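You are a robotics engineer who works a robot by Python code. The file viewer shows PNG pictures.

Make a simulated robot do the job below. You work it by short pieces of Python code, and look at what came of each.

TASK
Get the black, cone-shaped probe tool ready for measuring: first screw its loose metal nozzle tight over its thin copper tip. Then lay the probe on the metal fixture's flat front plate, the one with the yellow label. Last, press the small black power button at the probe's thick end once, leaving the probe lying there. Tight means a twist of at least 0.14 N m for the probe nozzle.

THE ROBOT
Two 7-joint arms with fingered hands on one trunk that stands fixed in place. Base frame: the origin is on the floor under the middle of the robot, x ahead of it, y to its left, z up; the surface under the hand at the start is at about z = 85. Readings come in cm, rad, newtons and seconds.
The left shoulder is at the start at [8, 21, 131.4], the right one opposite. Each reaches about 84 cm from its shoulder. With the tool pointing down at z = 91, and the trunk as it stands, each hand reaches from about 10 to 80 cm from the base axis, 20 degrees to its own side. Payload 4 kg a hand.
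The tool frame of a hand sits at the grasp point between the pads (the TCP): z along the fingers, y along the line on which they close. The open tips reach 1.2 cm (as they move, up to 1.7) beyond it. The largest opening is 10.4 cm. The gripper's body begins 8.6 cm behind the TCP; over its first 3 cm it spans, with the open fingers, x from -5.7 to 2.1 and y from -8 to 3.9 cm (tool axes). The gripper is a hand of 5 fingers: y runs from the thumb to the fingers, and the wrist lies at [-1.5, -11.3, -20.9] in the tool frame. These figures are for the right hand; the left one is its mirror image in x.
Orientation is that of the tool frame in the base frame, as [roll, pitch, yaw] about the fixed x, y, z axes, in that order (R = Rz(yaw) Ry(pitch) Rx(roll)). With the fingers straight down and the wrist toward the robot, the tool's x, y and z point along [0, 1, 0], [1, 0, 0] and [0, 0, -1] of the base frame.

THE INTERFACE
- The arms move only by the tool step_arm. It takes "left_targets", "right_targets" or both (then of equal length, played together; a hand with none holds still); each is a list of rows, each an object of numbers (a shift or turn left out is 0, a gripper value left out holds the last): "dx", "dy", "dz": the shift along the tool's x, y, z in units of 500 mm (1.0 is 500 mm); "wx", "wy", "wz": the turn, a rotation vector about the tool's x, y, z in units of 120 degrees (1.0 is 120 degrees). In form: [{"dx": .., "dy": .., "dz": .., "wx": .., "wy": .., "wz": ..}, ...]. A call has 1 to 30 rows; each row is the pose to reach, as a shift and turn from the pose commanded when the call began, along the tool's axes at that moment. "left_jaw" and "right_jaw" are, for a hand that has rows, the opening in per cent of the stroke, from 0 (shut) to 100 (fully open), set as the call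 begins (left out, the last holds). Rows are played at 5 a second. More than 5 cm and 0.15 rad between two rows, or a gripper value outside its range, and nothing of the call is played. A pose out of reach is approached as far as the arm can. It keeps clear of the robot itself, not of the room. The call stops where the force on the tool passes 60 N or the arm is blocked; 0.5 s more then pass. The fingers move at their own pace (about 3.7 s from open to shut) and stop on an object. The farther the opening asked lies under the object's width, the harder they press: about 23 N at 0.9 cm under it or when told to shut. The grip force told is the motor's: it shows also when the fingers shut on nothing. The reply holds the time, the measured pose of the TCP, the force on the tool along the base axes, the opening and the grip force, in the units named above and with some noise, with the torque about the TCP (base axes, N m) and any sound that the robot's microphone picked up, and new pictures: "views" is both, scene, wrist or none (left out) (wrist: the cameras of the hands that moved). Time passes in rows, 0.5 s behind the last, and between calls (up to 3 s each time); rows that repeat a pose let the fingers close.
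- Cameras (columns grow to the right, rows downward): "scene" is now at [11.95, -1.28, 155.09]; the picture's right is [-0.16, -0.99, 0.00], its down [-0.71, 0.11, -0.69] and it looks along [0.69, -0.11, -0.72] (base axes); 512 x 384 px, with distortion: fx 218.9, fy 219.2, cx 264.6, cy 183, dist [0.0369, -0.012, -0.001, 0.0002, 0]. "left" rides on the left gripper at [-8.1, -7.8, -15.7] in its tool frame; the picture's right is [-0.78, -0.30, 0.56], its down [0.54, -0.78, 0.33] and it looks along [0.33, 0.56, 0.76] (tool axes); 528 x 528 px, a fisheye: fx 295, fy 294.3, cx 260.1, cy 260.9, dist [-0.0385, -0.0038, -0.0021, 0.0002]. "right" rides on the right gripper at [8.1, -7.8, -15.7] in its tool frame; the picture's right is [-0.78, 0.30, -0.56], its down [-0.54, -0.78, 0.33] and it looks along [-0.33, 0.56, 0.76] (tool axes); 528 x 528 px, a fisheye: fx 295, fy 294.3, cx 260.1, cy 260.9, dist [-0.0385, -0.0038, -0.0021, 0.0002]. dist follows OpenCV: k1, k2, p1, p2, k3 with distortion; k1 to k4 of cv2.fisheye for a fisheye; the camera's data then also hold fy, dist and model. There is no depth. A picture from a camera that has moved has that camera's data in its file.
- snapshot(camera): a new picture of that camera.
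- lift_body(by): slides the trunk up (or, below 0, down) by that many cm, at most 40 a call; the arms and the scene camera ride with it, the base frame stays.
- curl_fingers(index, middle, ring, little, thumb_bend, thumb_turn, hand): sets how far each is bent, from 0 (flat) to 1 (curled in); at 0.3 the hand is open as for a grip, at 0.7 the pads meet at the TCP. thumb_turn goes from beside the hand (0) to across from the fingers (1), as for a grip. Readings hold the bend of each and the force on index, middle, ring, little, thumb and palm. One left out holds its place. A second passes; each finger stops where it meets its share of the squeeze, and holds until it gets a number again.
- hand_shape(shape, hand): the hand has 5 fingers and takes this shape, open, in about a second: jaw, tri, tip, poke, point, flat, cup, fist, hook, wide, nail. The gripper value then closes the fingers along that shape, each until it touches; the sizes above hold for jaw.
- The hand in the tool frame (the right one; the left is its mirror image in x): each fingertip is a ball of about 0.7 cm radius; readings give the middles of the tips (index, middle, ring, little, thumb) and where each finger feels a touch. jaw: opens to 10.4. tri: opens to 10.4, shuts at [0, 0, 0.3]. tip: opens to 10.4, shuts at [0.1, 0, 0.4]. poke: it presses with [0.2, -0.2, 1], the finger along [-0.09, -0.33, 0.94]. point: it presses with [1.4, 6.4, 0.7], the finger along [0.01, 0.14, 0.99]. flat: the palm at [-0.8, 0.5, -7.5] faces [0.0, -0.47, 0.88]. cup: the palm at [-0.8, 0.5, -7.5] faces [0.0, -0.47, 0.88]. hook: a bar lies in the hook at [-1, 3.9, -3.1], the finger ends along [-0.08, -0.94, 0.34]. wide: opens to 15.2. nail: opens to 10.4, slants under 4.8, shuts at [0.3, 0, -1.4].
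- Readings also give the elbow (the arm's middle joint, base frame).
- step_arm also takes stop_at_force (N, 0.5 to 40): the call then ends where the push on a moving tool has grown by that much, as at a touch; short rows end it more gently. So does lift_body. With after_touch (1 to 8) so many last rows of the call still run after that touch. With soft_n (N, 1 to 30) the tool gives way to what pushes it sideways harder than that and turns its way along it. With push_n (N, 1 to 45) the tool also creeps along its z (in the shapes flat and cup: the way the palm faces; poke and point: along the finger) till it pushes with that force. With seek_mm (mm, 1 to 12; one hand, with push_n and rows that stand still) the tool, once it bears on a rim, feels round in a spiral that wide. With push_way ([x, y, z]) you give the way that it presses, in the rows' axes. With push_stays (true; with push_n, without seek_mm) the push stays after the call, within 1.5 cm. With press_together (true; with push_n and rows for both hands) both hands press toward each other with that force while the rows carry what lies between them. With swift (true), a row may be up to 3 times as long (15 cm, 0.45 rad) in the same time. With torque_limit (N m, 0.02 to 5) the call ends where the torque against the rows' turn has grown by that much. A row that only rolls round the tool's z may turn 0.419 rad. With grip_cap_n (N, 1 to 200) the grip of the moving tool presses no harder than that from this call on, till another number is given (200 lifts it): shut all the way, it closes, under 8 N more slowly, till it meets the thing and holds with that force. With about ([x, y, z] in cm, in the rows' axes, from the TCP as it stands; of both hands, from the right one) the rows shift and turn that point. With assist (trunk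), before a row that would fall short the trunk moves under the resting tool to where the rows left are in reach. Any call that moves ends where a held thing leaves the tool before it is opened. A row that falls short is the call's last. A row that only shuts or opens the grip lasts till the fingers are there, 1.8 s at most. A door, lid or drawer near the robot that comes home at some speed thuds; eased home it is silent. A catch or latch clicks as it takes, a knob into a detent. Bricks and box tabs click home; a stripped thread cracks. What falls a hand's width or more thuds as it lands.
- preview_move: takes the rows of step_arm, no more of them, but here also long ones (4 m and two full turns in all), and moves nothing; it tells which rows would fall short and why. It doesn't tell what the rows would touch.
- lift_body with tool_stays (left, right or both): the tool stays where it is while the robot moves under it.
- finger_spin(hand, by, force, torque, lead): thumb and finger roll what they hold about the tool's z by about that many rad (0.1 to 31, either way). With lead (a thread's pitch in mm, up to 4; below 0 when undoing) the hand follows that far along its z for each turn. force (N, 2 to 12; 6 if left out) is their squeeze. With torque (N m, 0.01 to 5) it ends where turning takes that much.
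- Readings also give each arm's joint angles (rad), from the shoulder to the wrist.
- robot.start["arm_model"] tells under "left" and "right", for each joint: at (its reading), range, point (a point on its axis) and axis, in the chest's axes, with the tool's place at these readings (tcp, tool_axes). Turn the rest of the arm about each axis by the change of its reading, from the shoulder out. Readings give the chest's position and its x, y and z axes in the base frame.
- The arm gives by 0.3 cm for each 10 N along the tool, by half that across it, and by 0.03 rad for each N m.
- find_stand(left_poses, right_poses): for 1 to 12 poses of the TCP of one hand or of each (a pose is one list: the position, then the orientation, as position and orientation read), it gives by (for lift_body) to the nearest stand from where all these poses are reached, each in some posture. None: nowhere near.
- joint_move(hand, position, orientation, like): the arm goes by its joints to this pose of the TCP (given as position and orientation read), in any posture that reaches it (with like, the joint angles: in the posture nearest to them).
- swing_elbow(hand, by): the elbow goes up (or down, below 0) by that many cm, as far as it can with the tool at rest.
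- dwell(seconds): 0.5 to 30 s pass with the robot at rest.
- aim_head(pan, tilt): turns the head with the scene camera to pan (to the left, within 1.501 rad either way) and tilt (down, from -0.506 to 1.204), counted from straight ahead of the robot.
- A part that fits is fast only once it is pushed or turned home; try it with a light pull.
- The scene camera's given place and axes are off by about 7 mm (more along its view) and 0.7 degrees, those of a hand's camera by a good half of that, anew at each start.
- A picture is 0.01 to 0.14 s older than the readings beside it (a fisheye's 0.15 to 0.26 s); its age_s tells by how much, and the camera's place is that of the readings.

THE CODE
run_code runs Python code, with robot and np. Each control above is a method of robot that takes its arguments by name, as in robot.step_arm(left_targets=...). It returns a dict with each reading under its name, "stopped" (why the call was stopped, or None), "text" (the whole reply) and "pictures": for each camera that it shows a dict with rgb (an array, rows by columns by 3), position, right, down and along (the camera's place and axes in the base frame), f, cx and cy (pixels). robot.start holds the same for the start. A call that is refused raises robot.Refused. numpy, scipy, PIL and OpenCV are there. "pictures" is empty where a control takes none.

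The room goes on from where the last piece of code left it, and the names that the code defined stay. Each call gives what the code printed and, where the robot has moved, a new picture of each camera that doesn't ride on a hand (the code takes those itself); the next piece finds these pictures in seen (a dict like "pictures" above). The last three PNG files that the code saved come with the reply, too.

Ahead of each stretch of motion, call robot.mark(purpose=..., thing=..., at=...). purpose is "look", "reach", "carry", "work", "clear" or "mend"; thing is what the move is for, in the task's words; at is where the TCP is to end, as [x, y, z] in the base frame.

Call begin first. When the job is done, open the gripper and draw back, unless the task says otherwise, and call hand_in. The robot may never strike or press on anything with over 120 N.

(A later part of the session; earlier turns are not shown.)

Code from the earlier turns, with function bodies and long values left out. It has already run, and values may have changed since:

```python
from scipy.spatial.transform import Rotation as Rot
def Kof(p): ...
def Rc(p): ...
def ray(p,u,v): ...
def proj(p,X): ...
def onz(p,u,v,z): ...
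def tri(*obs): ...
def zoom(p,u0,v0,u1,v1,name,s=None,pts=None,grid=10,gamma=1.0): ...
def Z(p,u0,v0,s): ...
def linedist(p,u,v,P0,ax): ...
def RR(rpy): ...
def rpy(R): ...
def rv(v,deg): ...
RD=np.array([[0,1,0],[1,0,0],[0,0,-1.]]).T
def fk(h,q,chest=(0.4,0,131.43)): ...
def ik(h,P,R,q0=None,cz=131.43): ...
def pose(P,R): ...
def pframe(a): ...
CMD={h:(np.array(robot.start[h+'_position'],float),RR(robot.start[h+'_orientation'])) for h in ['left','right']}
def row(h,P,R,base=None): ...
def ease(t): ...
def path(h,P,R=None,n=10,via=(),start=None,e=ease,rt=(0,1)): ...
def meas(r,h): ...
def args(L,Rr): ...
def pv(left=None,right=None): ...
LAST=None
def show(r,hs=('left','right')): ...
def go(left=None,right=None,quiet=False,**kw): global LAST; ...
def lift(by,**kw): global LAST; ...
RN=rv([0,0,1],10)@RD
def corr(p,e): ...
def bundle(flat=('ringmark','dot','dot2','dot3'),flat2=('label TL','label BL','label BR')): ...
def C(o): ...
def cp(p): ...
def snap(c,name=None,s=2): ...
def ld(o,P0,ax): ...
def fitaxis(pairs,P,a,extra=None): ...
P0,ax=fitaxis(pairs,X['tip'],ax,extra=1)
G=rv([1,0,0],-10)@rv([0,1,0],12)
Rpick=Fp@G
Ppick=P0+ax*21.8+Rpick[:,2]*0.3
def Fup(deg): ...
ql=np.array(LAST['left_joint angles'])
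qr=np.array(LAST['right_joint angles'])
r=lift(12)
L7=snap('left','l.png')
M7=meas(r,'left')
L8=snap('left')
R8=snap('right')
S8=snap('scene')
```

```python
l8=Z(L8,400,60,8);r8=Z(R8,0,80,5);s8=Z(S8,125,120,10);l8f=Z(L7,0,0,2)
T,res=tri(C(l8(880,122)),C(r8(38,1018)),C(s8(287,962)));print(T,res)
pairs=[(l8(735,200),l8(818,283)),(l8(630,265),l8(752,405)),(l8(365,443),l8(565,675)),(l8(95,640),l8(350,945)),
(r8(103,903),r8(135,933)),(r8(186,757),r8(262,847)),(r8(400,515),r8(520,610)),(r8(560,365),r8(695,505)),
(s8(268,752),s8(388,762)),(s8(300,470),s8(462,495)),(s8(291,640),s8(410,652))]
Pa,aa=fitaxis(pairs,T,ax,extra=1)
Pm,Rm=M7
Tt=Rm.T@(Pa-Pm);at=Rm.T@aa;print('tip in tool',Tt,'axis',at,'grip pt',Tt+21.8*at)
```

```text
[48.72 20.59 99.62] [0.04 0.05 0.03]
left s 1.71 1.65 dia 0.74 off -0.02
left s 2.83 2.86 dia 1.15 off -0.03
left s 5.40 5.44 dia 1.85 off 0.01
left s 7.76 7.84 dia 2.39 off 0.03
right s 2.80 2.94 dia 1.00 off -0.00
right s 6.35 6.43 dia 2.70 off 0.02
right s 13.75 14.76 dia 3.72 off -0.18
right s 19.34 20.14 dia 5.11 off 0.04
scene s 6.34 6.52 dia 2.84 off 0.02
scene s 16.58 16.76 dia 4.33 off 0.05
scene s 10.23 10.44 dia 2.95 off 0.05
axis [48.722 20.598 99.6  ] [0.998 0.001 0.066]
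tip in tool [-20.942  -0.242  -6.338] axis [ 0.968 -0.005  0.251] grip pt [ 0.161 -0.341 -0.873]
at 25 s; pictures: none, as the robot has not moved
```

```python
G=rv([1,0,0],-10)@rv([0,1,0],14)
Ru=Fup(-90)@G
gp=Tt+21.8*at
Pu=np.array([58,10,85.7+10.1+1.8])-Ru@gp
pl=path('left',Pu,Ru,n=26,via=[[62,18,103]])
pr=path('right',[57,3,127],RN,n=12);pr+= [pr[-1]]*14
for (P_,R_),(Pr_,_) in list(zip(pl,pr))[::2]:
    t_=P_+R_@Tt;e_=P_+R_@(Tt+32*at);a_=R_@at
    print(t_,'low',round(e_[2]-3.9*np.sqrt(1-a_[2]**2),1),'d',np.linalg.norm(t_-(Pr_-[0,0,4.2])).round(1))
if pv(pl,pr):
    r=go(pl,pr)
    L9=snap('left','l.png');R9=snap('right','r.png');S9=snap('scene','s.png');M9=meas(r,'left');M9r=meas(r,'right')
```

```text
[48.568 20.55  99.906] low 98.1 d 23.6
[ 48.017  19.556 100.965] low 97.8 d 23.2
[ 47.212  17.797 102.951] low 97.2 d 22.3
[ 46.544  15.576 105.694] low 96.2 d 21.1
[ 46.373  13.251 108.94 ] low 94.9 d 19.2
[ 46.925  11.182 112.328] low 93.4 d 16.6
[ 48.225   9.655 115.439] low 91.9 d 13.2
[ 50.103   8.81  117.899] low 90.5 d 10.3
[ 52.252   8.613 119.474] low 89.3 d 8.1
[ 54.339   8.886 120.152] low 88.5 d 7.0
[ 56.088   9.384 120.135] low 87.9 d 7.0
[ 57.329   9.872 119.772] low 87.6 d 7.5
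[ 57.979  10.171 119.449] low 87.4 d 8.0
every row is in reach
left fingertips at the last pose, as now bent (base frame): [[61.4, 9.1, 97.9], [61.7, 9.6, 96.3], [61.9, 10.4, 94.8], [61.3, 11.9, 93.5], [55.6, 8.4, 97.3]]
right fingertips at the last pose, as now bent (base frame): [[58.7, 3.3, 126.5], [56.8, 2.0, 132.6], [56.9, 0.4, 133.2], [57.0, -0.8, 133.8], [55.1, 2.6, 126.5]]
time_s: 31.6
left_position: [58.52, 9.09, 97.32]
left_orientation: [-3.133, 1.321, 1.752]
left_contact_force: [-0.3, -0.6, -6.1]
left_wrist_torque: [-0.04, 0.0, 0.03]
left_width: 4.19
left_gripper_force: 23.2
left_shape: jaw
left_bend: [0.54, 0.51, 0.5, 0.54, 0.55, 1.0]
left_finger forces: [10.5, 6.4, 2.4, 2.0, 20.3, 0.0]
left_fingertips: [[-0.54, 2.87, 0.35], [1.07, 3.14, 0.38], [2.87, 3.47, 0.03], [4.41, 2.97, -1.16], [-0.01, -3.06, 0.35]]
left_touch: [[-0.33, 2.45, 0.31], [1.25, 2.7, 0.39], [2.72, 2.93, 0.04], [4.26, 2.6, -1.03], [0.05, -2.71, 0.11]]
left_joint angles: [0.77, 0.401, -0.798, 1.494, 1.356, -0.794, 0.353]
left_elbow: [14.61, 29.3, 93.32]
right_position: [57.01, 2.83, 126.85]
right_orientation: [-3.141, 0.003, 1.739]
right_contact_force: [0.2, 0.8, -0.9]
right_wrist_torque: [-0.01, 0.03, 0.0]
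right_width: 2.46
right_gripper_force: 9.1
right_shape: tip
right_bend: [0.6, 1.0, 1.0, 1.0, 0.62, 1.0]
right_finger forces: [7.2, 0.0, 0.0, 0.0, 7.1, 0.0]
right_fingertips: [[0.0, 1.89, 0.54], [-0.88, -0.15, -5.8], [-2.52, -0.43, -6.51], [-3.71, -0.54, -7.11], [0.03, -1.73, 0.19]]
right_touch: [[-0.07, 1.58, 0.4], -, -, -, [0.0, -1.26, 0.21]]
right_joint angles: [-0.073, 1.787, -0.785, 1.033, 0.798, -1.88, 0.639]
right_elbow: [37.33, -20.34, 126.78]
left joints allow a turn about the tool's z of: [1.745, -2.793]
right joints allow a turn about the tool's z of: [0.524, -1.396]
chest position: [0.35, 0.05, 121.52]
at 32 s; pictures: scene, l.png, r.png, s.png
```

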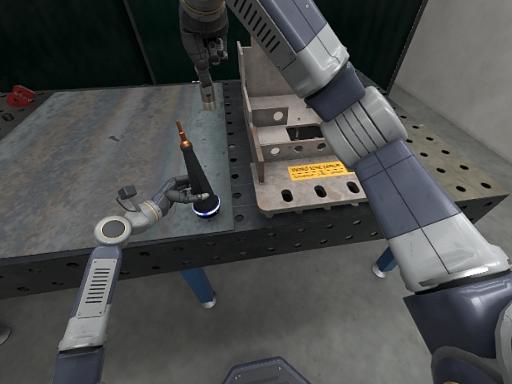

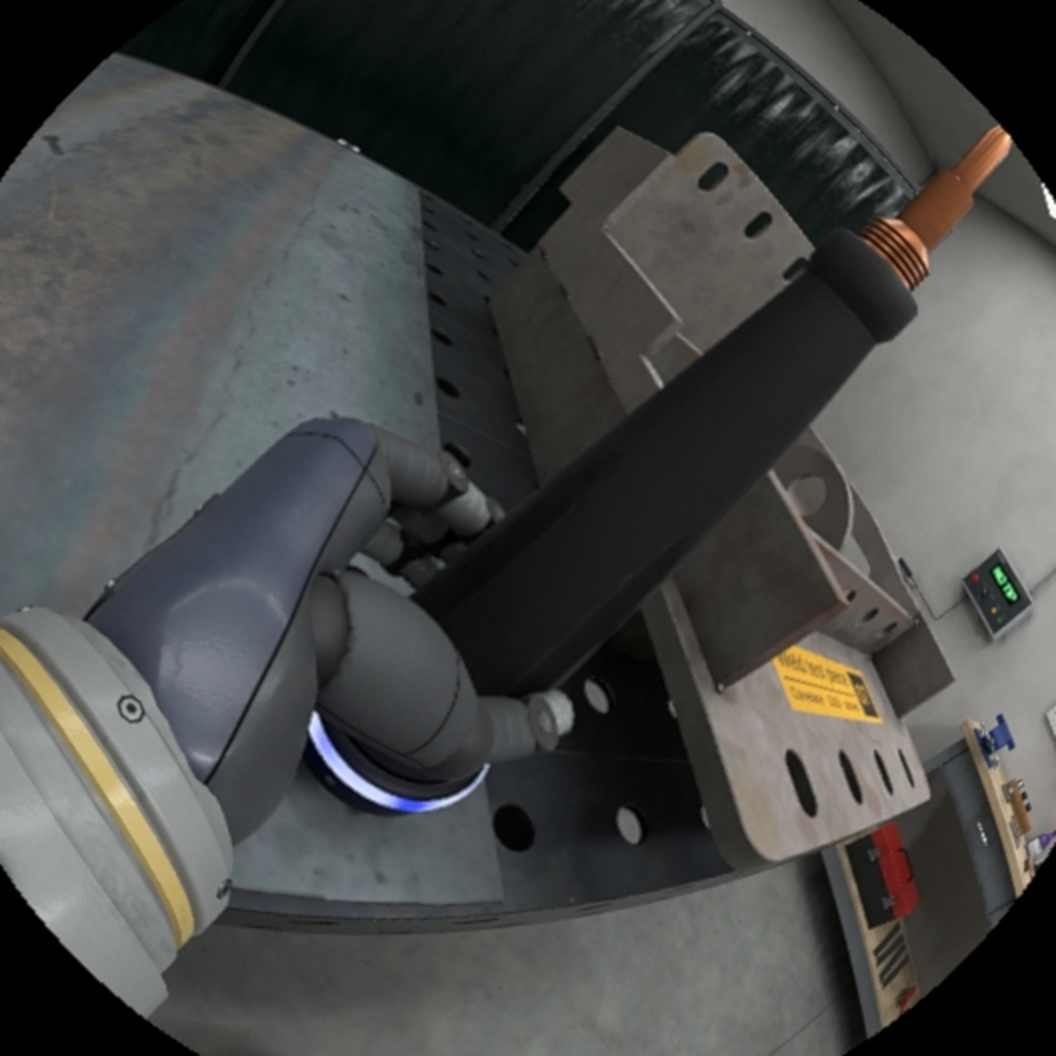

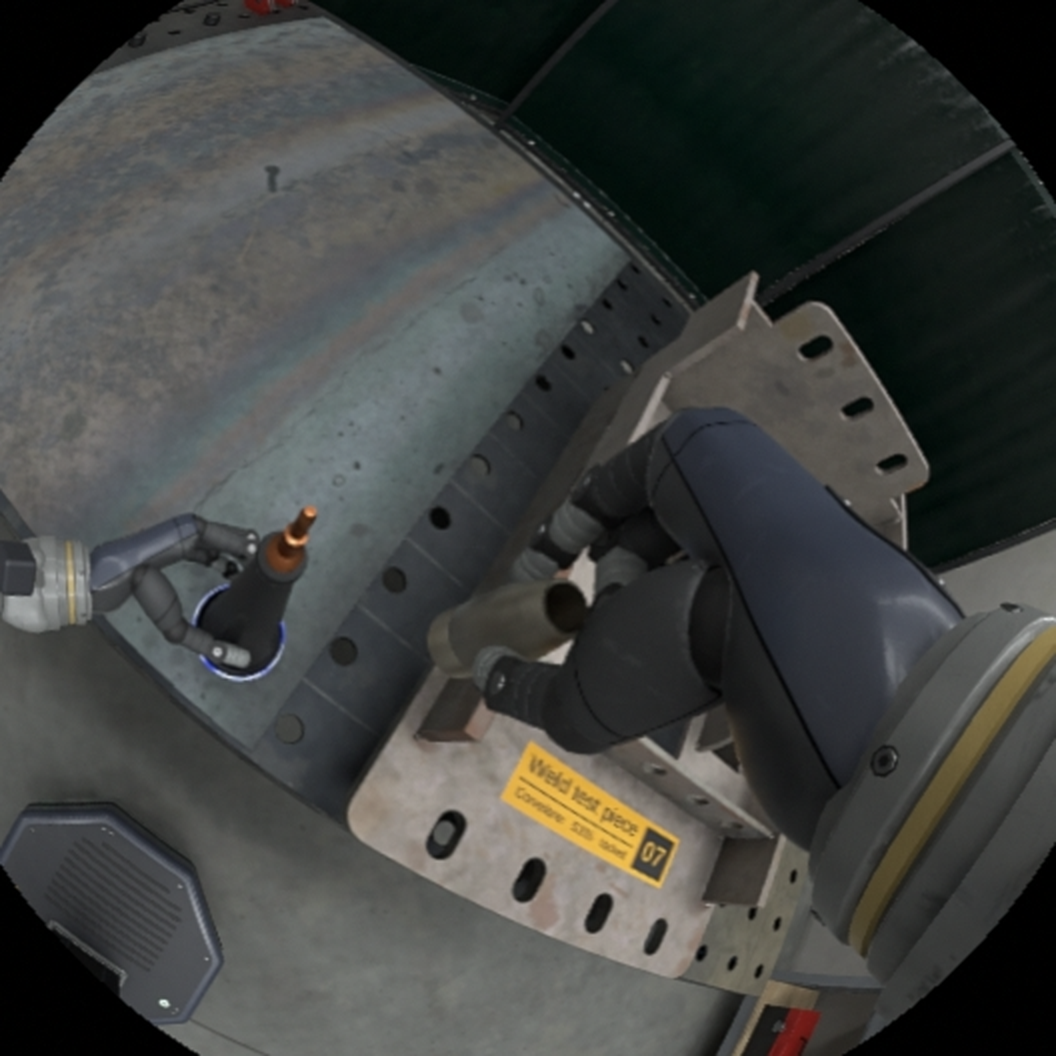

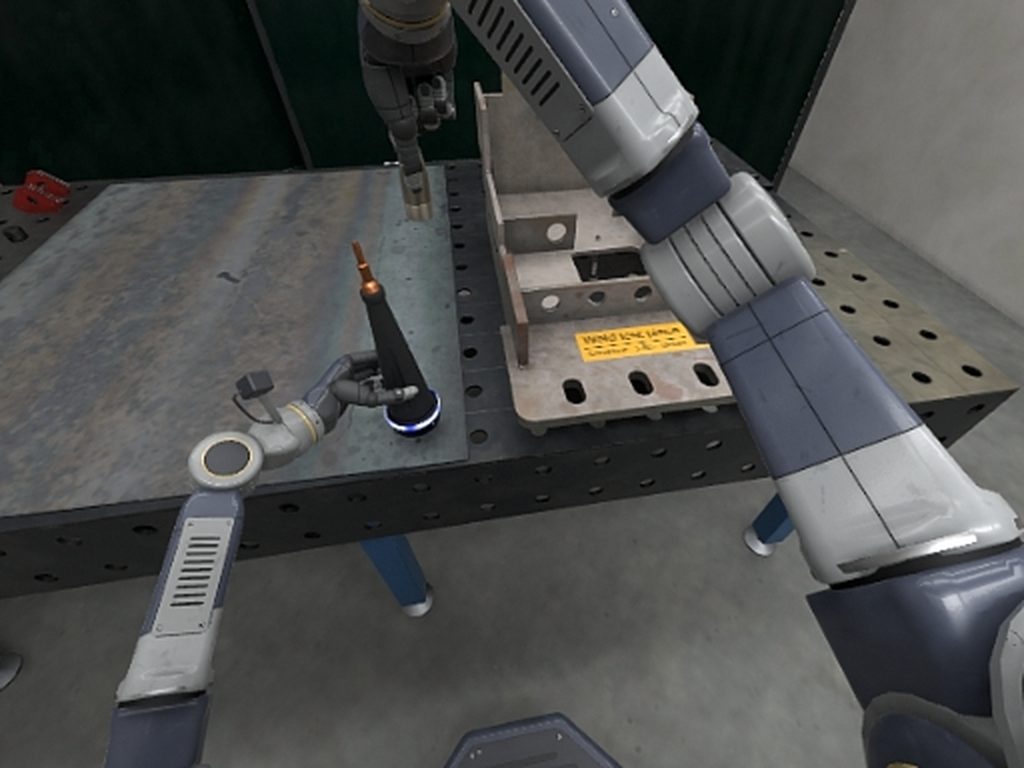

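```python
L9=snap('left');R9=snap('right');S9=snap('scene')
zoom(L9,380,50,528,198,'a.png',gamma=.7)
zoom(R9,85,245,185,345,'b.png',gamma=.7)
zoom(S9,150,75,250,225,'c.png',gamma=.7)
```

```text
a.png origin 380 50 scale 7
b.png origin 85 245 scale 11
c.png origin 150 75 scale 7
at 32 s; pictures: a.png, b.png, c.png
```

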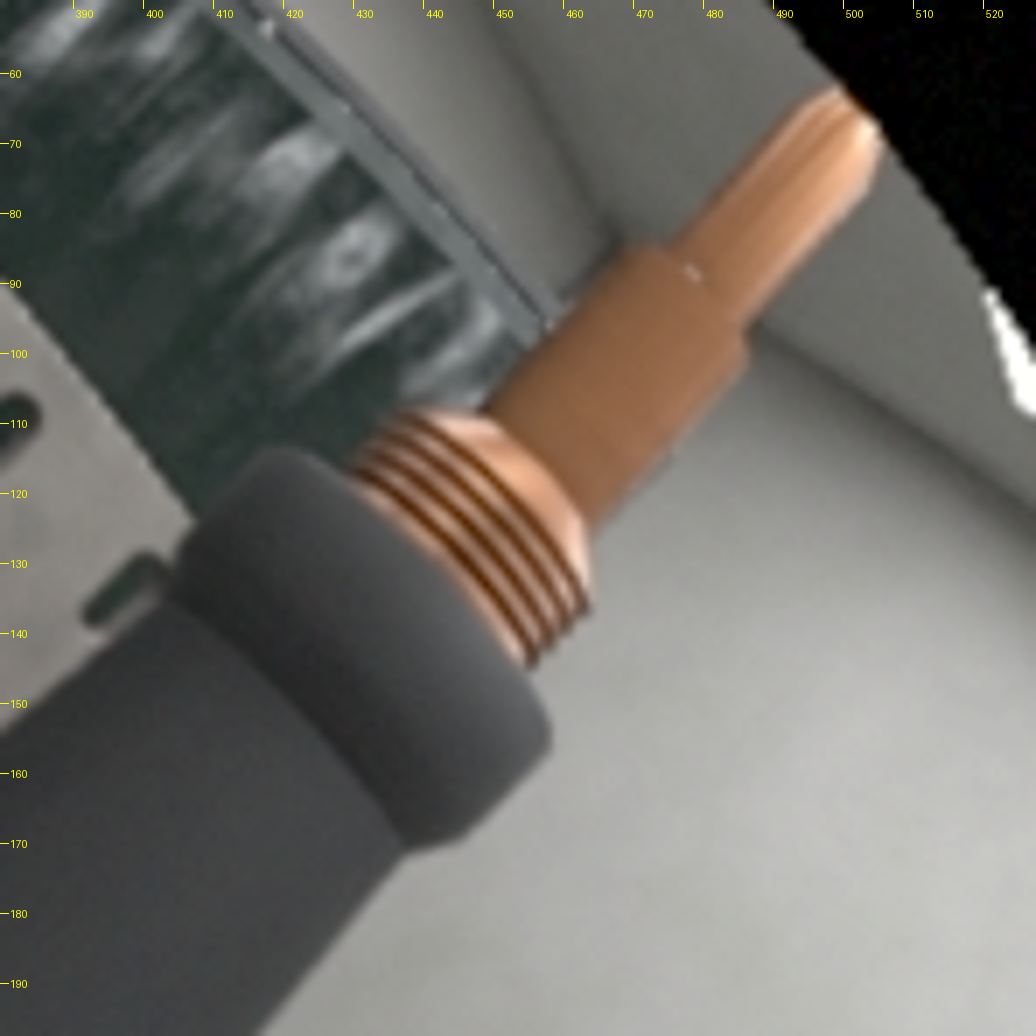

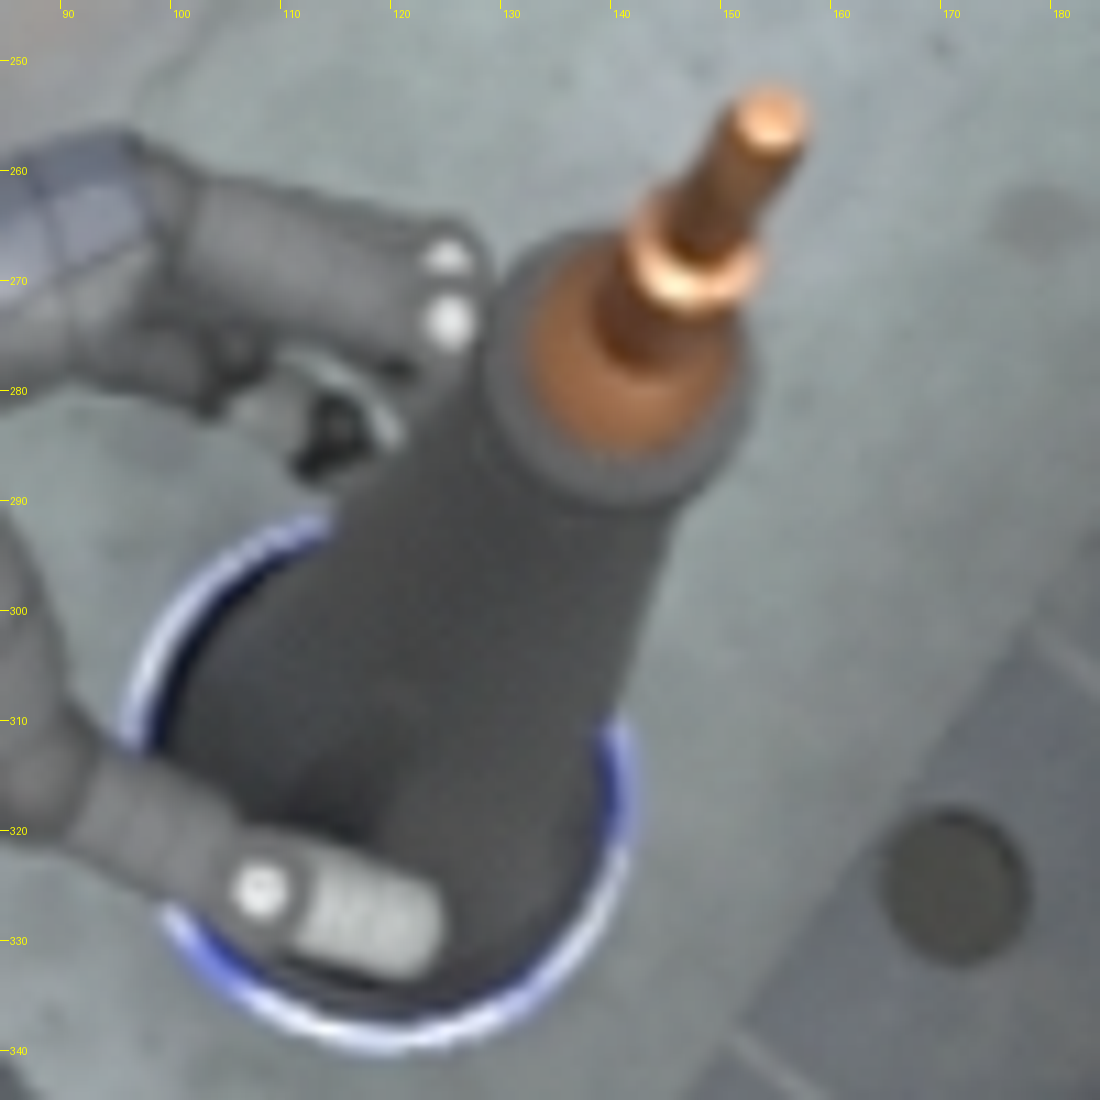

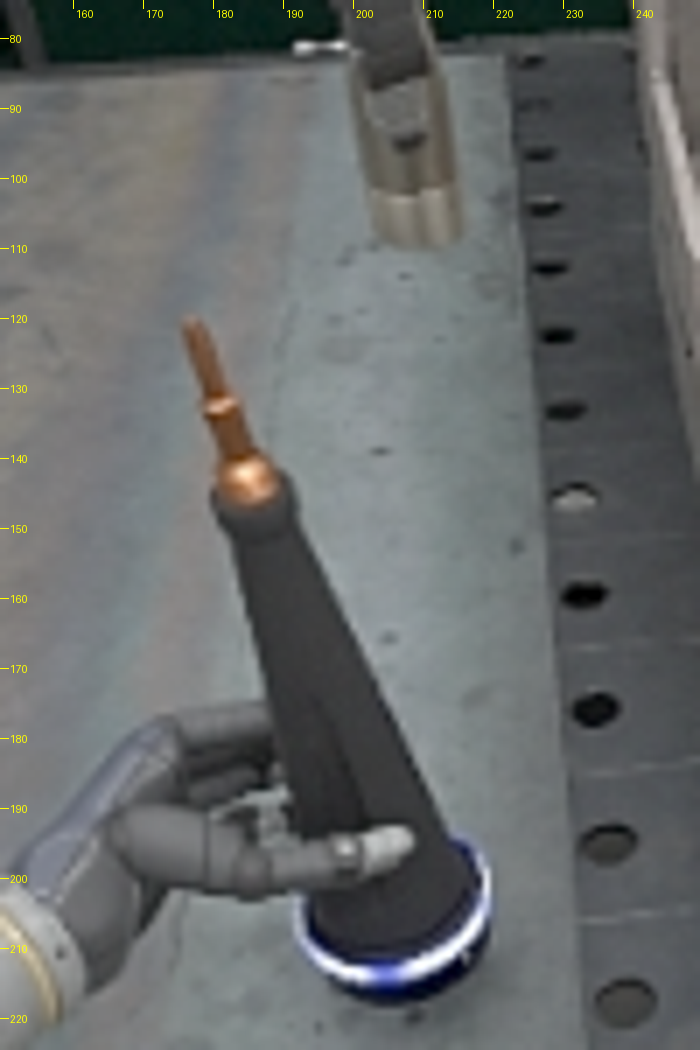

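```python
l9=Z(L9,380,50,7);r9=Z(R9,85,245,11);s9=Z(S9,150,75,7)
T,res=tri(C(l9(864,102)),C(r9(774,117)),C(s9(191,320)));print('tip',T,res)
St,res=tri(C(l9(690,303)),C(r9(693,245)),C(s9(220,406)));print('step',St,res)
Co,res=tri(C(l9(412,596)),C(r9(618,367)),C(s9(252,492)));print('collar',Co,res)
Ri,res=tri(C(r9(380,778)),C(s9(392,906)));print('ring',Ri,res)
aa=(Ri-St)/np.linalg.norm(Ri-St);print(aa,np.linalg.norm(Ri-T))
Pm,Rm=M9
Tt=Rm.T@(T-Pm);at=Rm.T@aa;print('tip in tool',Tt,'axis',at,'grip pt',Tt+21.8*at)
zoom(R9,200,260,310,370,'a.png',gamma=.6,pts=proj(cp(R9),[M9r[0]+M9r[1]@np.array([0,0.07,z]) for z in (-2.45,0.3,4.15)]))
```

```text
tip [ 58.68  10.61 119.21] [0.03 0.04 0.04]
step [ 58.6   10.55 116.18] [0.01 0.03 0.03]
collar [ 58.61  10.43 112.64] [0.06 0.06 0.09]
ring [58.32  9.89 90.34] [0.12 0.12]
[-0.011 -0.026 -1.   ] 28.881220542075425
tip in tool [-20.848   0.373  -6.836] axis [ 0.963 -0.013  0.27 ] grip pt [ 0.142  0.091 -0.957]
a.png origin 200 260 scale 10
at 32 s; pictures: a.png
```

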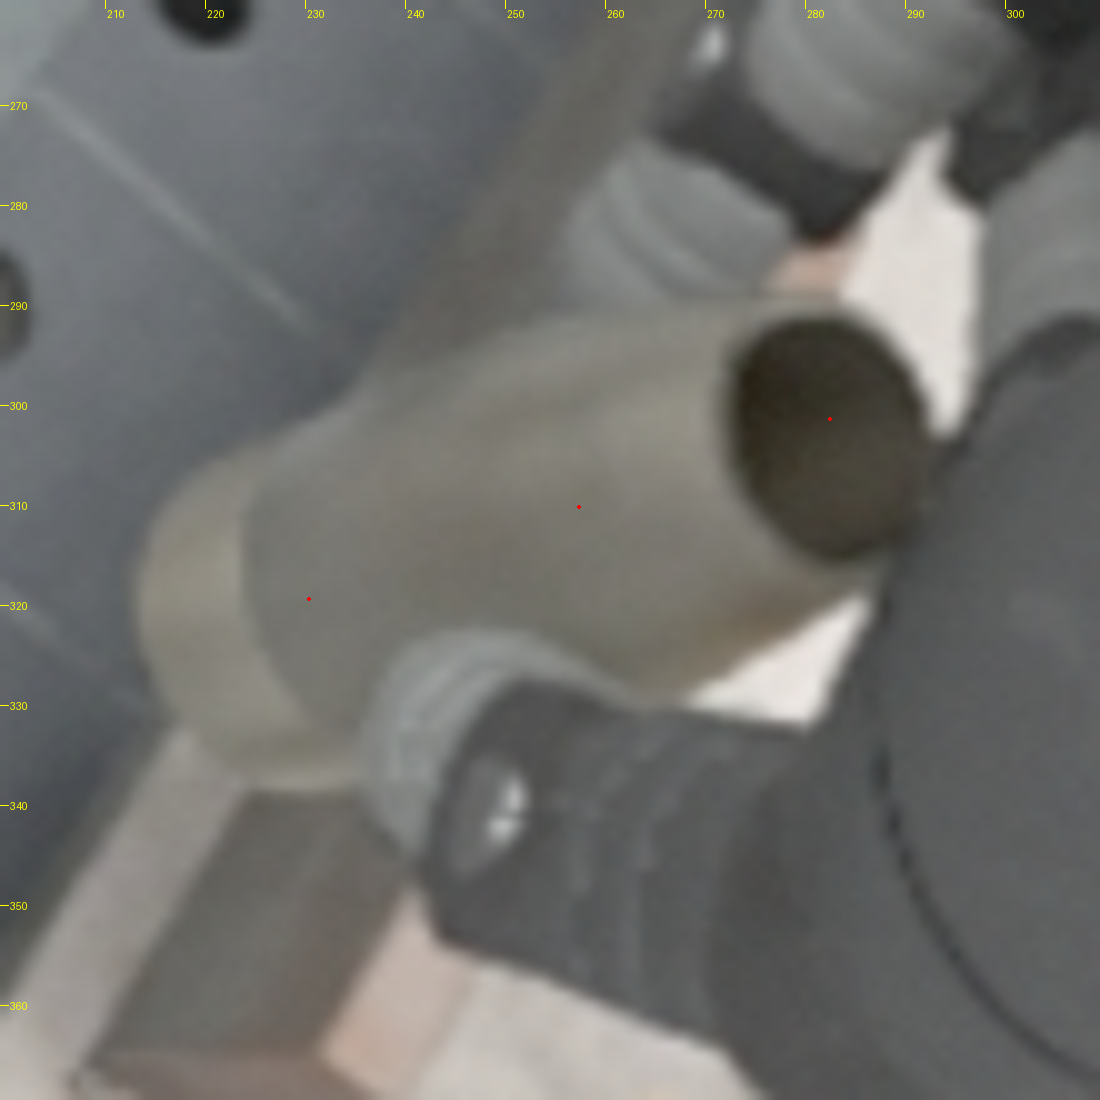

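```python
def align(a,b):
    c=np.cross(a,b);return Rot.from_rotvec(c/np.linalg.norm(c)*np.arcsin(np.linalg.norm(c))).as_matrix()
Pc,Rc0=CMD['left'];Ru2=align(aa,np.array([0,0,-1.]))@Rc0
pl=path('left',Pc-[0,0,0.9],Ru2,n=3,e=lambda t:t)+[(Pc-[0,0,0.9+0.12*i],Ru2) for i in range(1,13)]
r=go(left=pl,stop_at_force=3)
L10=snap('left');R10=snap('right');S10=snap('scene');M10=meas(r,'left');M10r=meas(r,'right')
zoom(L10,380,50,528,198,'a.png',gamma=.7)
zoom(R10,85,245,185,345,'b.png',gamma=.7)
zoom(S10,150,75,250,230,'c.png',gamma=.7)
```

```text
time_s: 34.9
left_position: [58.54, 9.22, 95.07]
left_orientation: [3.098, 1.3, 1.7]
left_contact_force: [-0.1, 1.1, -5.2]
left_wrist_torque: [-0.01, -0.03, 0.0]
left_width: 4.19
left_gripper_force: 23.0
left_shape: jaw
left_bend: [0.54, 0.51, 0.5, 0.54, 0.55, 1.0]
left_finger forces: [10.5, 6.4, 2.5, 1.9, 20.4, 0.0]
left_fingertips: [[-0.54, 2.87, 0.35], [1.07, 3.14, 0.38], [2.87, 3.47, 0.03], [4.41, 2.97, -1.16], [-0.01, -3.06, 0.35]]
left_touch: [[-0.47, 2.4, 0.28], [1.16, 2.64, 0.29], [2.77, 2.87, 0.0], [4.36, 2.54, -1.05], [0.05, -2.78, 0.09]]
left_joint angles: [0.763, 0.379, -0.791, 1.449, 1.384, -0.78, 0.257]
left_elbow: [14.19, 28.6, 93.09]
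left joints allow a turn about the tool's z of: [1.745, -2.793]
chest position: [0.35, 0.05, 121.52]
a.png origin 380 50 scale 7
b.png origin 85 245 scale 11
c.png origin 150 75 scale 7
at 35 s; pictures: scene, a.png, b.png, c.png
```

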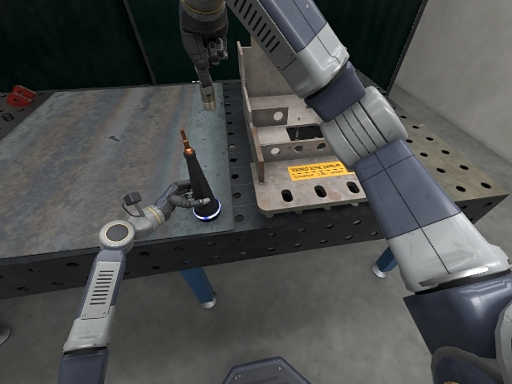

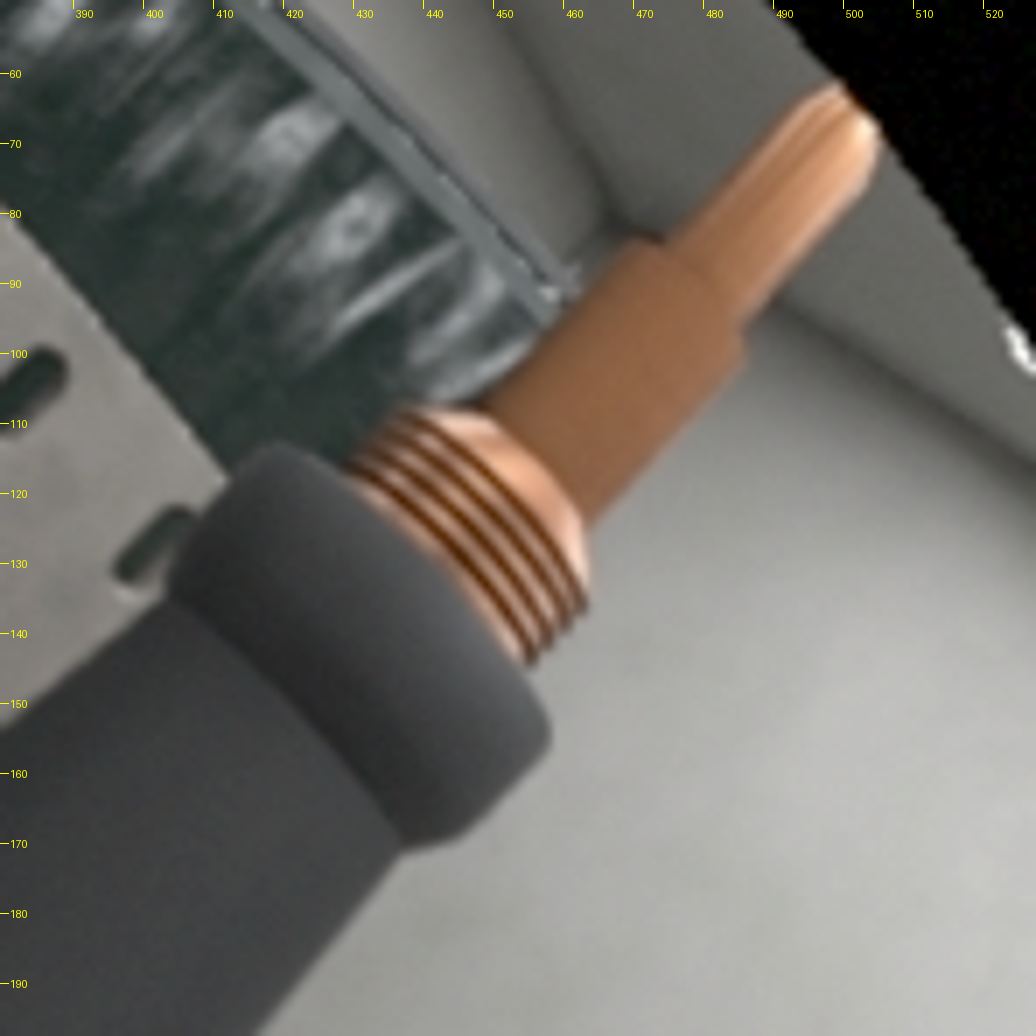

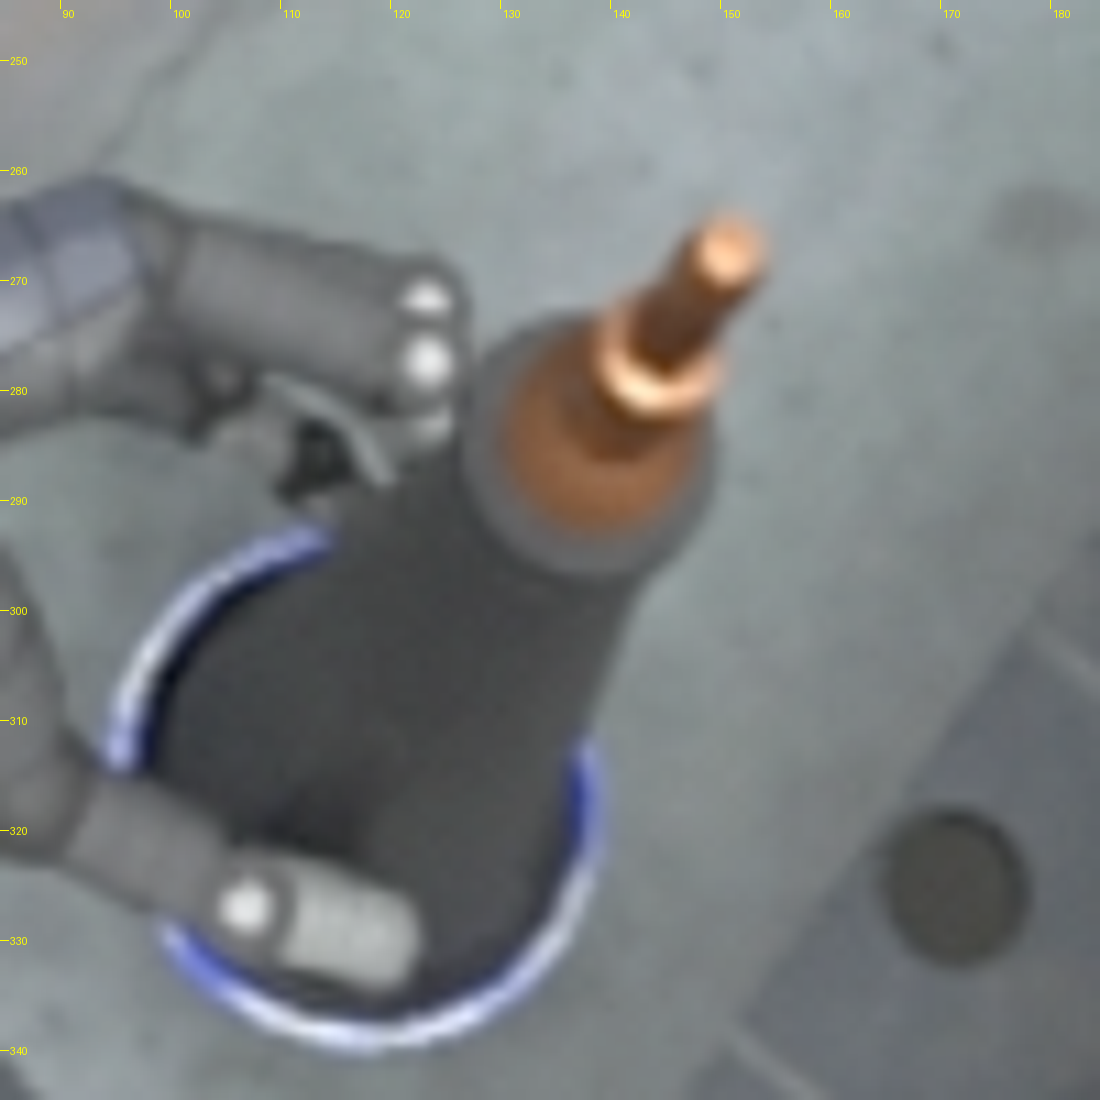

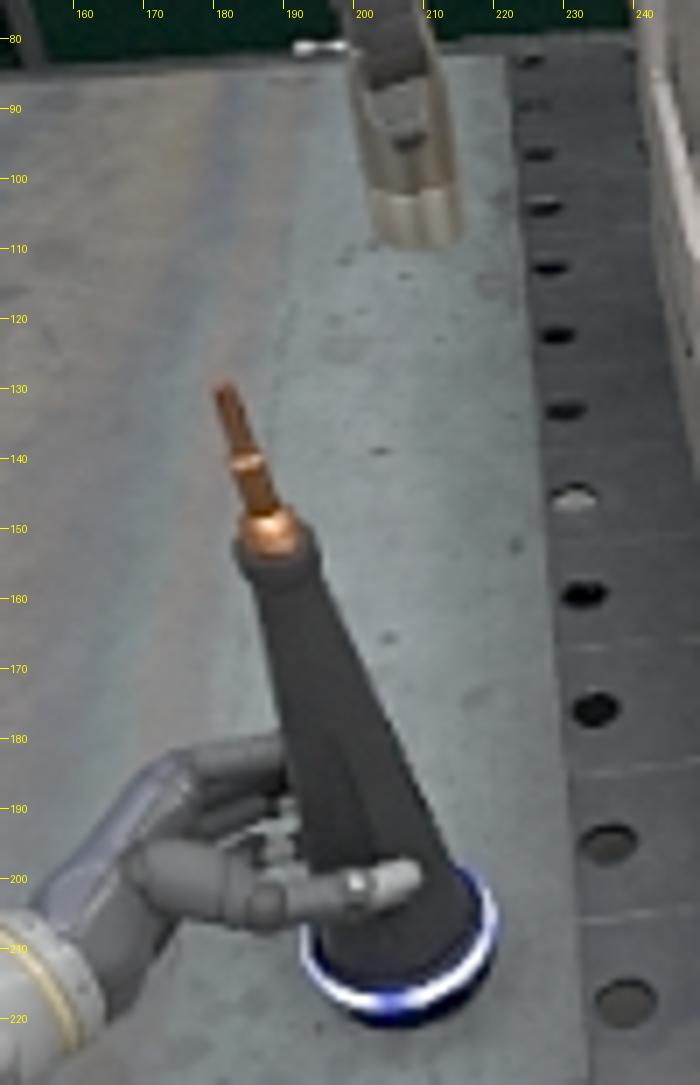

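```python
l10=Z(L10,380,50,7);r10=Z(R10,85,245,11);s10=Z(S10,150,75,7)
T,res=tri(C(l10(864,100)),C(r10(731,248)),C(s10(224,385)));print('tip',T,res)
St,res=tri(C(l10(689,301)),C(r10(659,353)),C(s10(247,462)));print('step',St,res)
Ri,res=tri(C(r10(356,782)),C(s10(400,936)));print('ring',Ri,res)
Pc,Rc0=CMD['left']
r=go(left=[(Pc-[0,0,0.1*i],Rc0) for i in range(1,13)],stop_at_force=3)
L11=snap('left');R11=snap('right');S11=snap('scene');M11=meas(r,'left');M11r=meas(r,'right')
zoom(L11,380,50,528,198,'a.png',gamma=.7)
zoom(R11,85,245,185,345,'b.png',gamma=.7)
zoom(S11,150,75,250,230,'c.png',gamma=.7)
```

```text
tip [ 58.56  10.25 116.96] [0.07 0.06 0.02]
step [ 58.51  10.24 113.99] [0.07 0.1  0.04]
ring [58.51 10.08 87.88] [0.03 0.03]
time_s: 36.5
left_position: [58.47, 9.03, 94.92]
left_orientation: [3.09, 1.299, 1.693]
left_contact_force: [0.4, 0.0, -3.3]
left_wrist_torque: [0.0, -0.06, 0.0]
left_width: 4.21
left_gripper_force: 23.1
left_shape: jaw
left_bend: [0.54, 0.52, 0.5, 0.54, 0.55, 1.0]
left_finger forces: [10.5, 6.5, 2.4, 2.0, 20.3, 0.0]
left_fingertips: [[-0.54, 2.87, 0.35], [1.07, 3.14, 0.38], [2.69, 3.44, -0.02], [4.41, 2.97, -1.16], [-0.01, -3.06, 0.35]]
left_touch: [[-0.4, 2.39, 0.3], [1.2, 2.73, 0.32], [2.78, 2.92, -0.04], [4.3, 2.65, -1.01], [0.08, -2.75, 0.13]]
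left_joint angles: [0.763, 0.374, -0.789, 1.445, 1.386, -0.778, 0.244]
left_elbow: [13.77, 28.72, 92.98]
left joints allow a turn about the tool's z of: [1.745, -2.793]
chest position: [0.32, 0.05, 121.52]
stopped in row 5 (left hand): the force on the tool changed by as much as was asked; the commanded pose now lies on the row's line, as far along as the tool got
a.png origin 380 50 scale 7
b.png origin 85 245 scale 11
c.png origin 150 75 scale 7
at 36 s; pictures: scene, a.png, b.png, c.png
```

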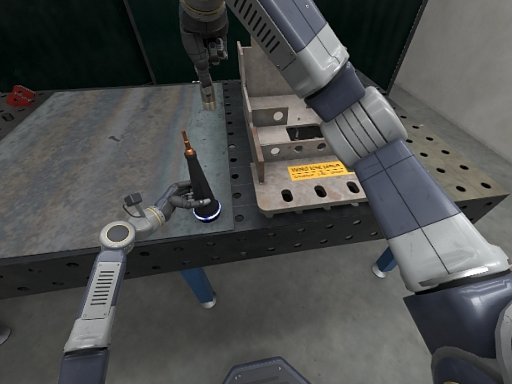

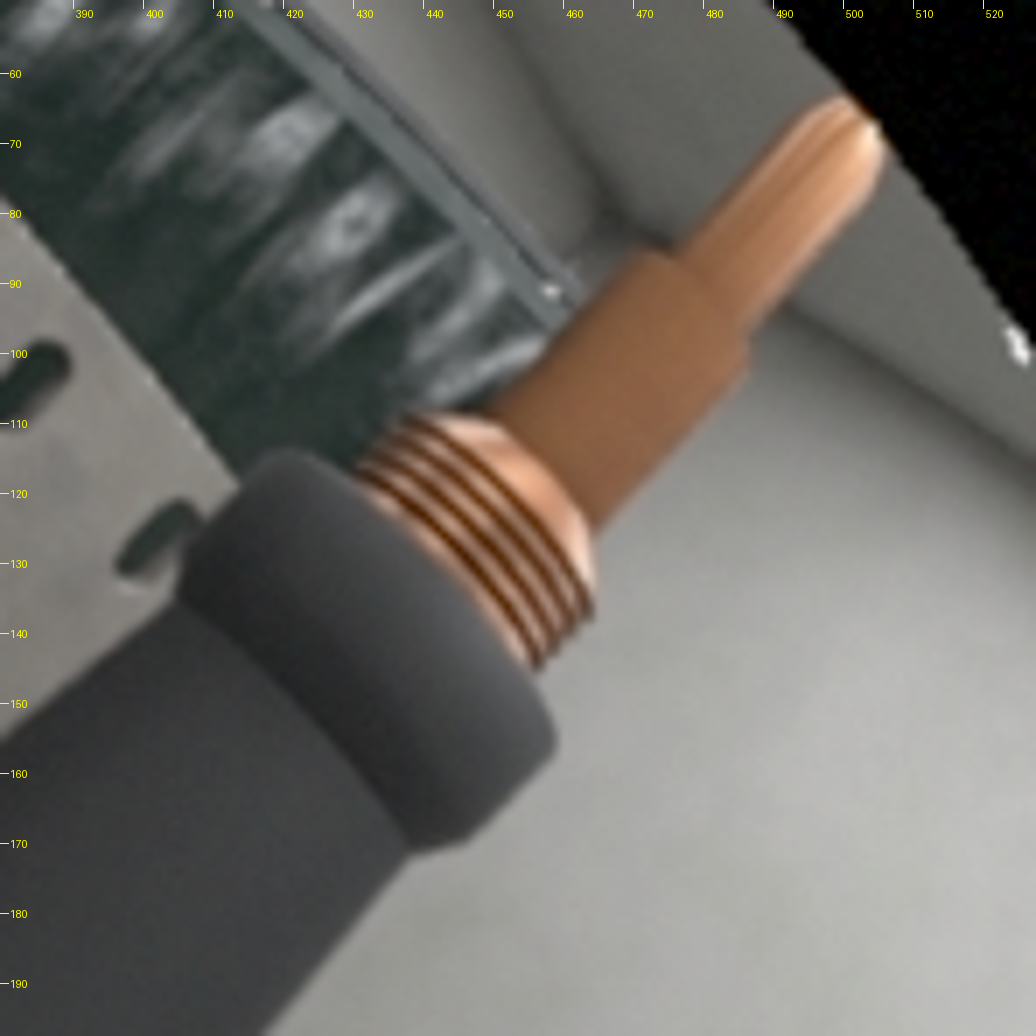

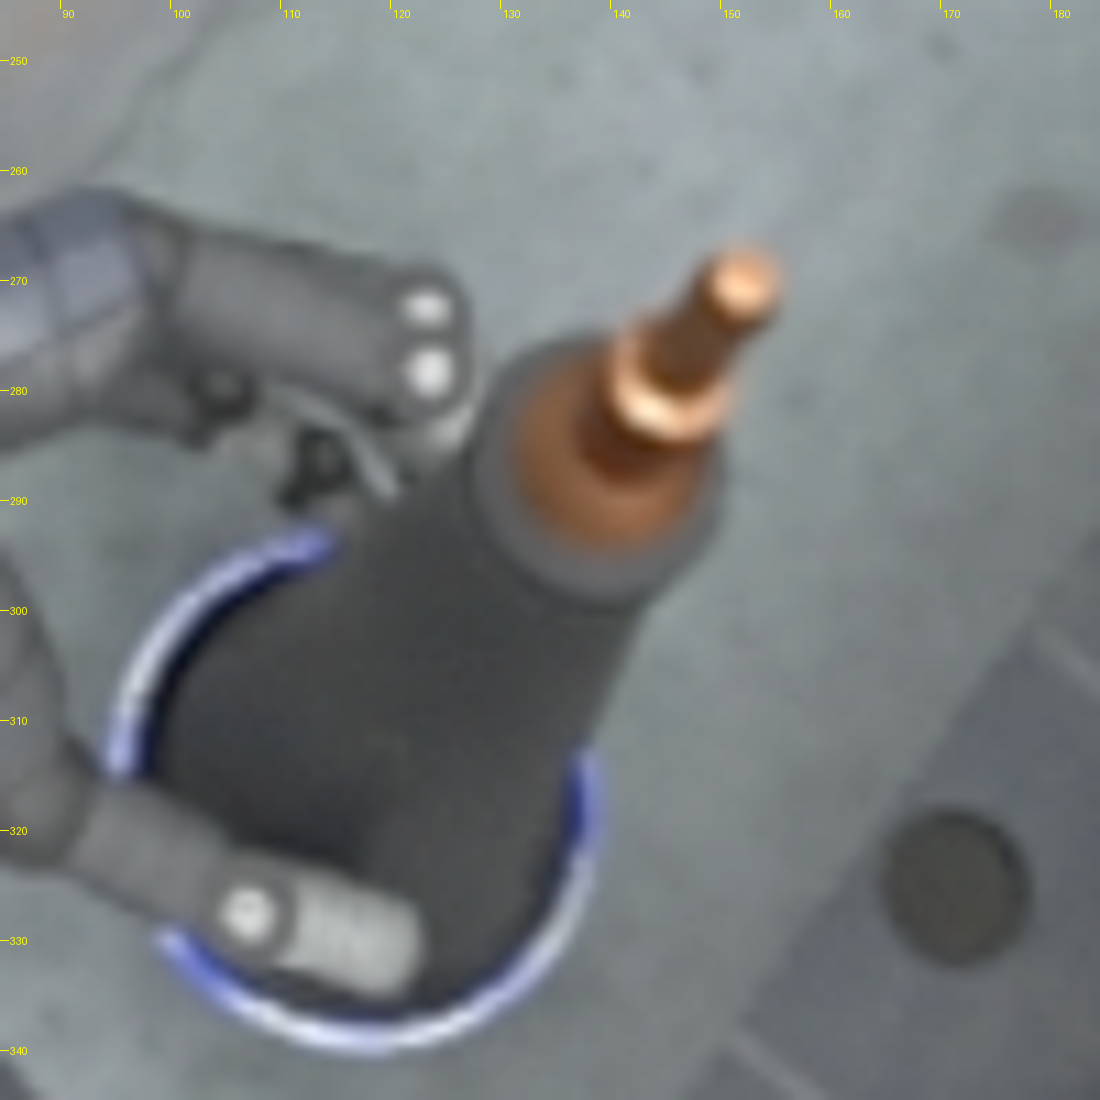

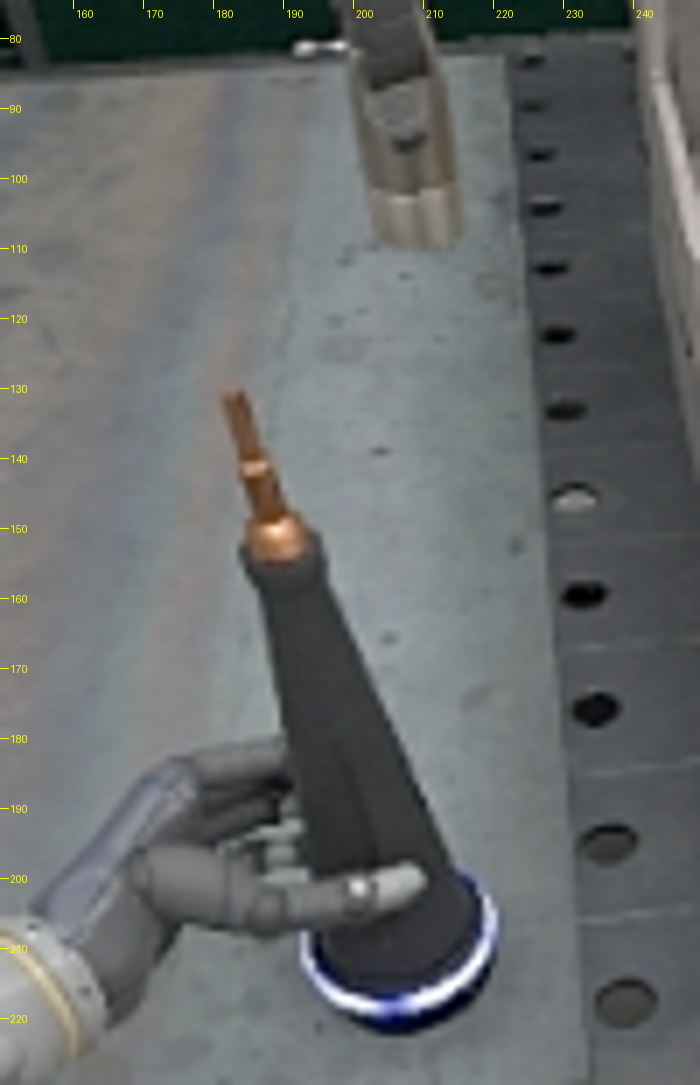

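```python
l11=Z(L11,380,50,7);r11=Z(R11,85,245,11);s11=Z(S11,150,75,7)
T,res=tri(C(l11(868,107)),C(r11(746,282)),C(s11(232,392)));print('tip',T,res)
St,res=tri(C(l11(695,310)),C(r11(670,382)),C(s11(256,467)));print('step',St,res)
Co,res=tri(C(l11(418,600)),C(r11(598,472)),C(s11(281,548)));print('collar',Co,res)
Ri,res=tri(C(r11(355,785)),C(s11(401,939)));print('ring',Ri,res)
rn=Z(R9,200,260,10)
Pm,Rm=M9r
npairs=[(rn(560,315),rn(665,703)),(rn(250,445),rn(345,785)),(rn(815,317),rn(850,562)),(s9(352,100),s9(445,90)),(s9(372,225),s9(464,218))]
Nn,na=fitaxis(npairs,Pm,np.array([0,0,-1.]))
print('nozzle in tool',Rm.T@(Nn-Pm),Rm.T@na)
RS=rv([0,0,1],25)@RD
Pab=np.array([T[0],T[1],T[2]+5.0])+[0.08,0.08,0.15]
pr=path('right',Pab,RS,n=10,via=[[T[0],T[1]-1,126]])
if pv(None,pr):
    robot.mark(purpose='carry',thing='metal nozzle',at=[float(T[0]),float(T[1]),115.3])
    r=go(right=pr)
    R12=snap('right');S12=snap('scene');M12r=meas(r,'right');Pm,Rm=M12r
    pts=[Pm+Rm@np.array([0,0.0,z]) for z in (-2.45,0.3,4.15,5,8,11.5)]
    zoom(R12,170,260,310,400,'a.png',gamma=.6,pts=proj(cp(R12),pts))
    zoom(S12,150,80,220,170,'b.png',gamma=.7,pts=proj(cp(S12),pts))
```

```text
tip [ 58.43   9.99 116.75] [0.01 0.05 0.05]
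step [ 58.4    9.97 113.79] [0.05 0.06 0.09]
collar [ 58.44   9.98 110.23] [0.1  0.08 0.15]
ring [58.49 10.08 87.68] [0.04 0.04]
right s -0.46 -0.19 dia 2.65 off 0.02
right s 3.53 3.77 dia 2.71 off -0.01
right s -2.59 -2.19 dia 1.48 off -0.01
scene s 0.45 0.32 dia 2.55 off -0.00
scene s 3.98 3.96 dia 2.66 off 0.00
axis [ 56.951   2.8   126.85 ] [-0.046  0.035 -0.998]
nozzle in tool [-0.019 -0.063  0.   ] [ 0.045 -0.039  0.998]
every row is in reach
right fingertips at the last pose, as now bent (base frame): [[60.1, 10.7, 121.3], [58.6, 9.0, 127.5], [59.1, 7.4, 128.2], [59.5, 6.3, 128.8], [56.9, 9.1, 121.5]]
time_s: 38.7
right_position: [58.51, 9.75, 121.72]
right_orientation: [-3.138, -0.005, 1.999]
right_contact_force: [1.2, 0.4, -0.8]
right_wrist_torque: [0.01, 0.01, 0.01]
right_width: 2.46
right_gripper_force: 8.8
right_shape: tip
right_bend: [0.6, 1.0, 1.0, 1.0, 0.62, 1.0]
right_finger forces: [7.2, 0.0, 0.1, 0.0, 7.2, 0.0]
right_fingertips: [[0.0, 1.89, 0.54], [-0.88, -0.15, -5.8], [-2.52, -0.43, -6.51], [-3.71, -0.54, -7.11], [0.03, -1.73, 0.19]]
right_touch: [[-0.04, 1.55, 0.41], -, -, -, [-0.14, -1.22, 0.21]]
right_joint angles: [-0.185, 1.686, -0.801, 0.929, 0.81, -1.674, 0.452]
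right_elbow: [37.7, -16.84, 123.66]
right joints allow a turn about the tool's z of: [1.047, -1.047]
chest position: [0.35, 0.05, 121.52]
a.png origin 170 260 scale 7
b.png origin 150 80 scale 12
at 39 s; pictures: scene, a.png, b.png
```

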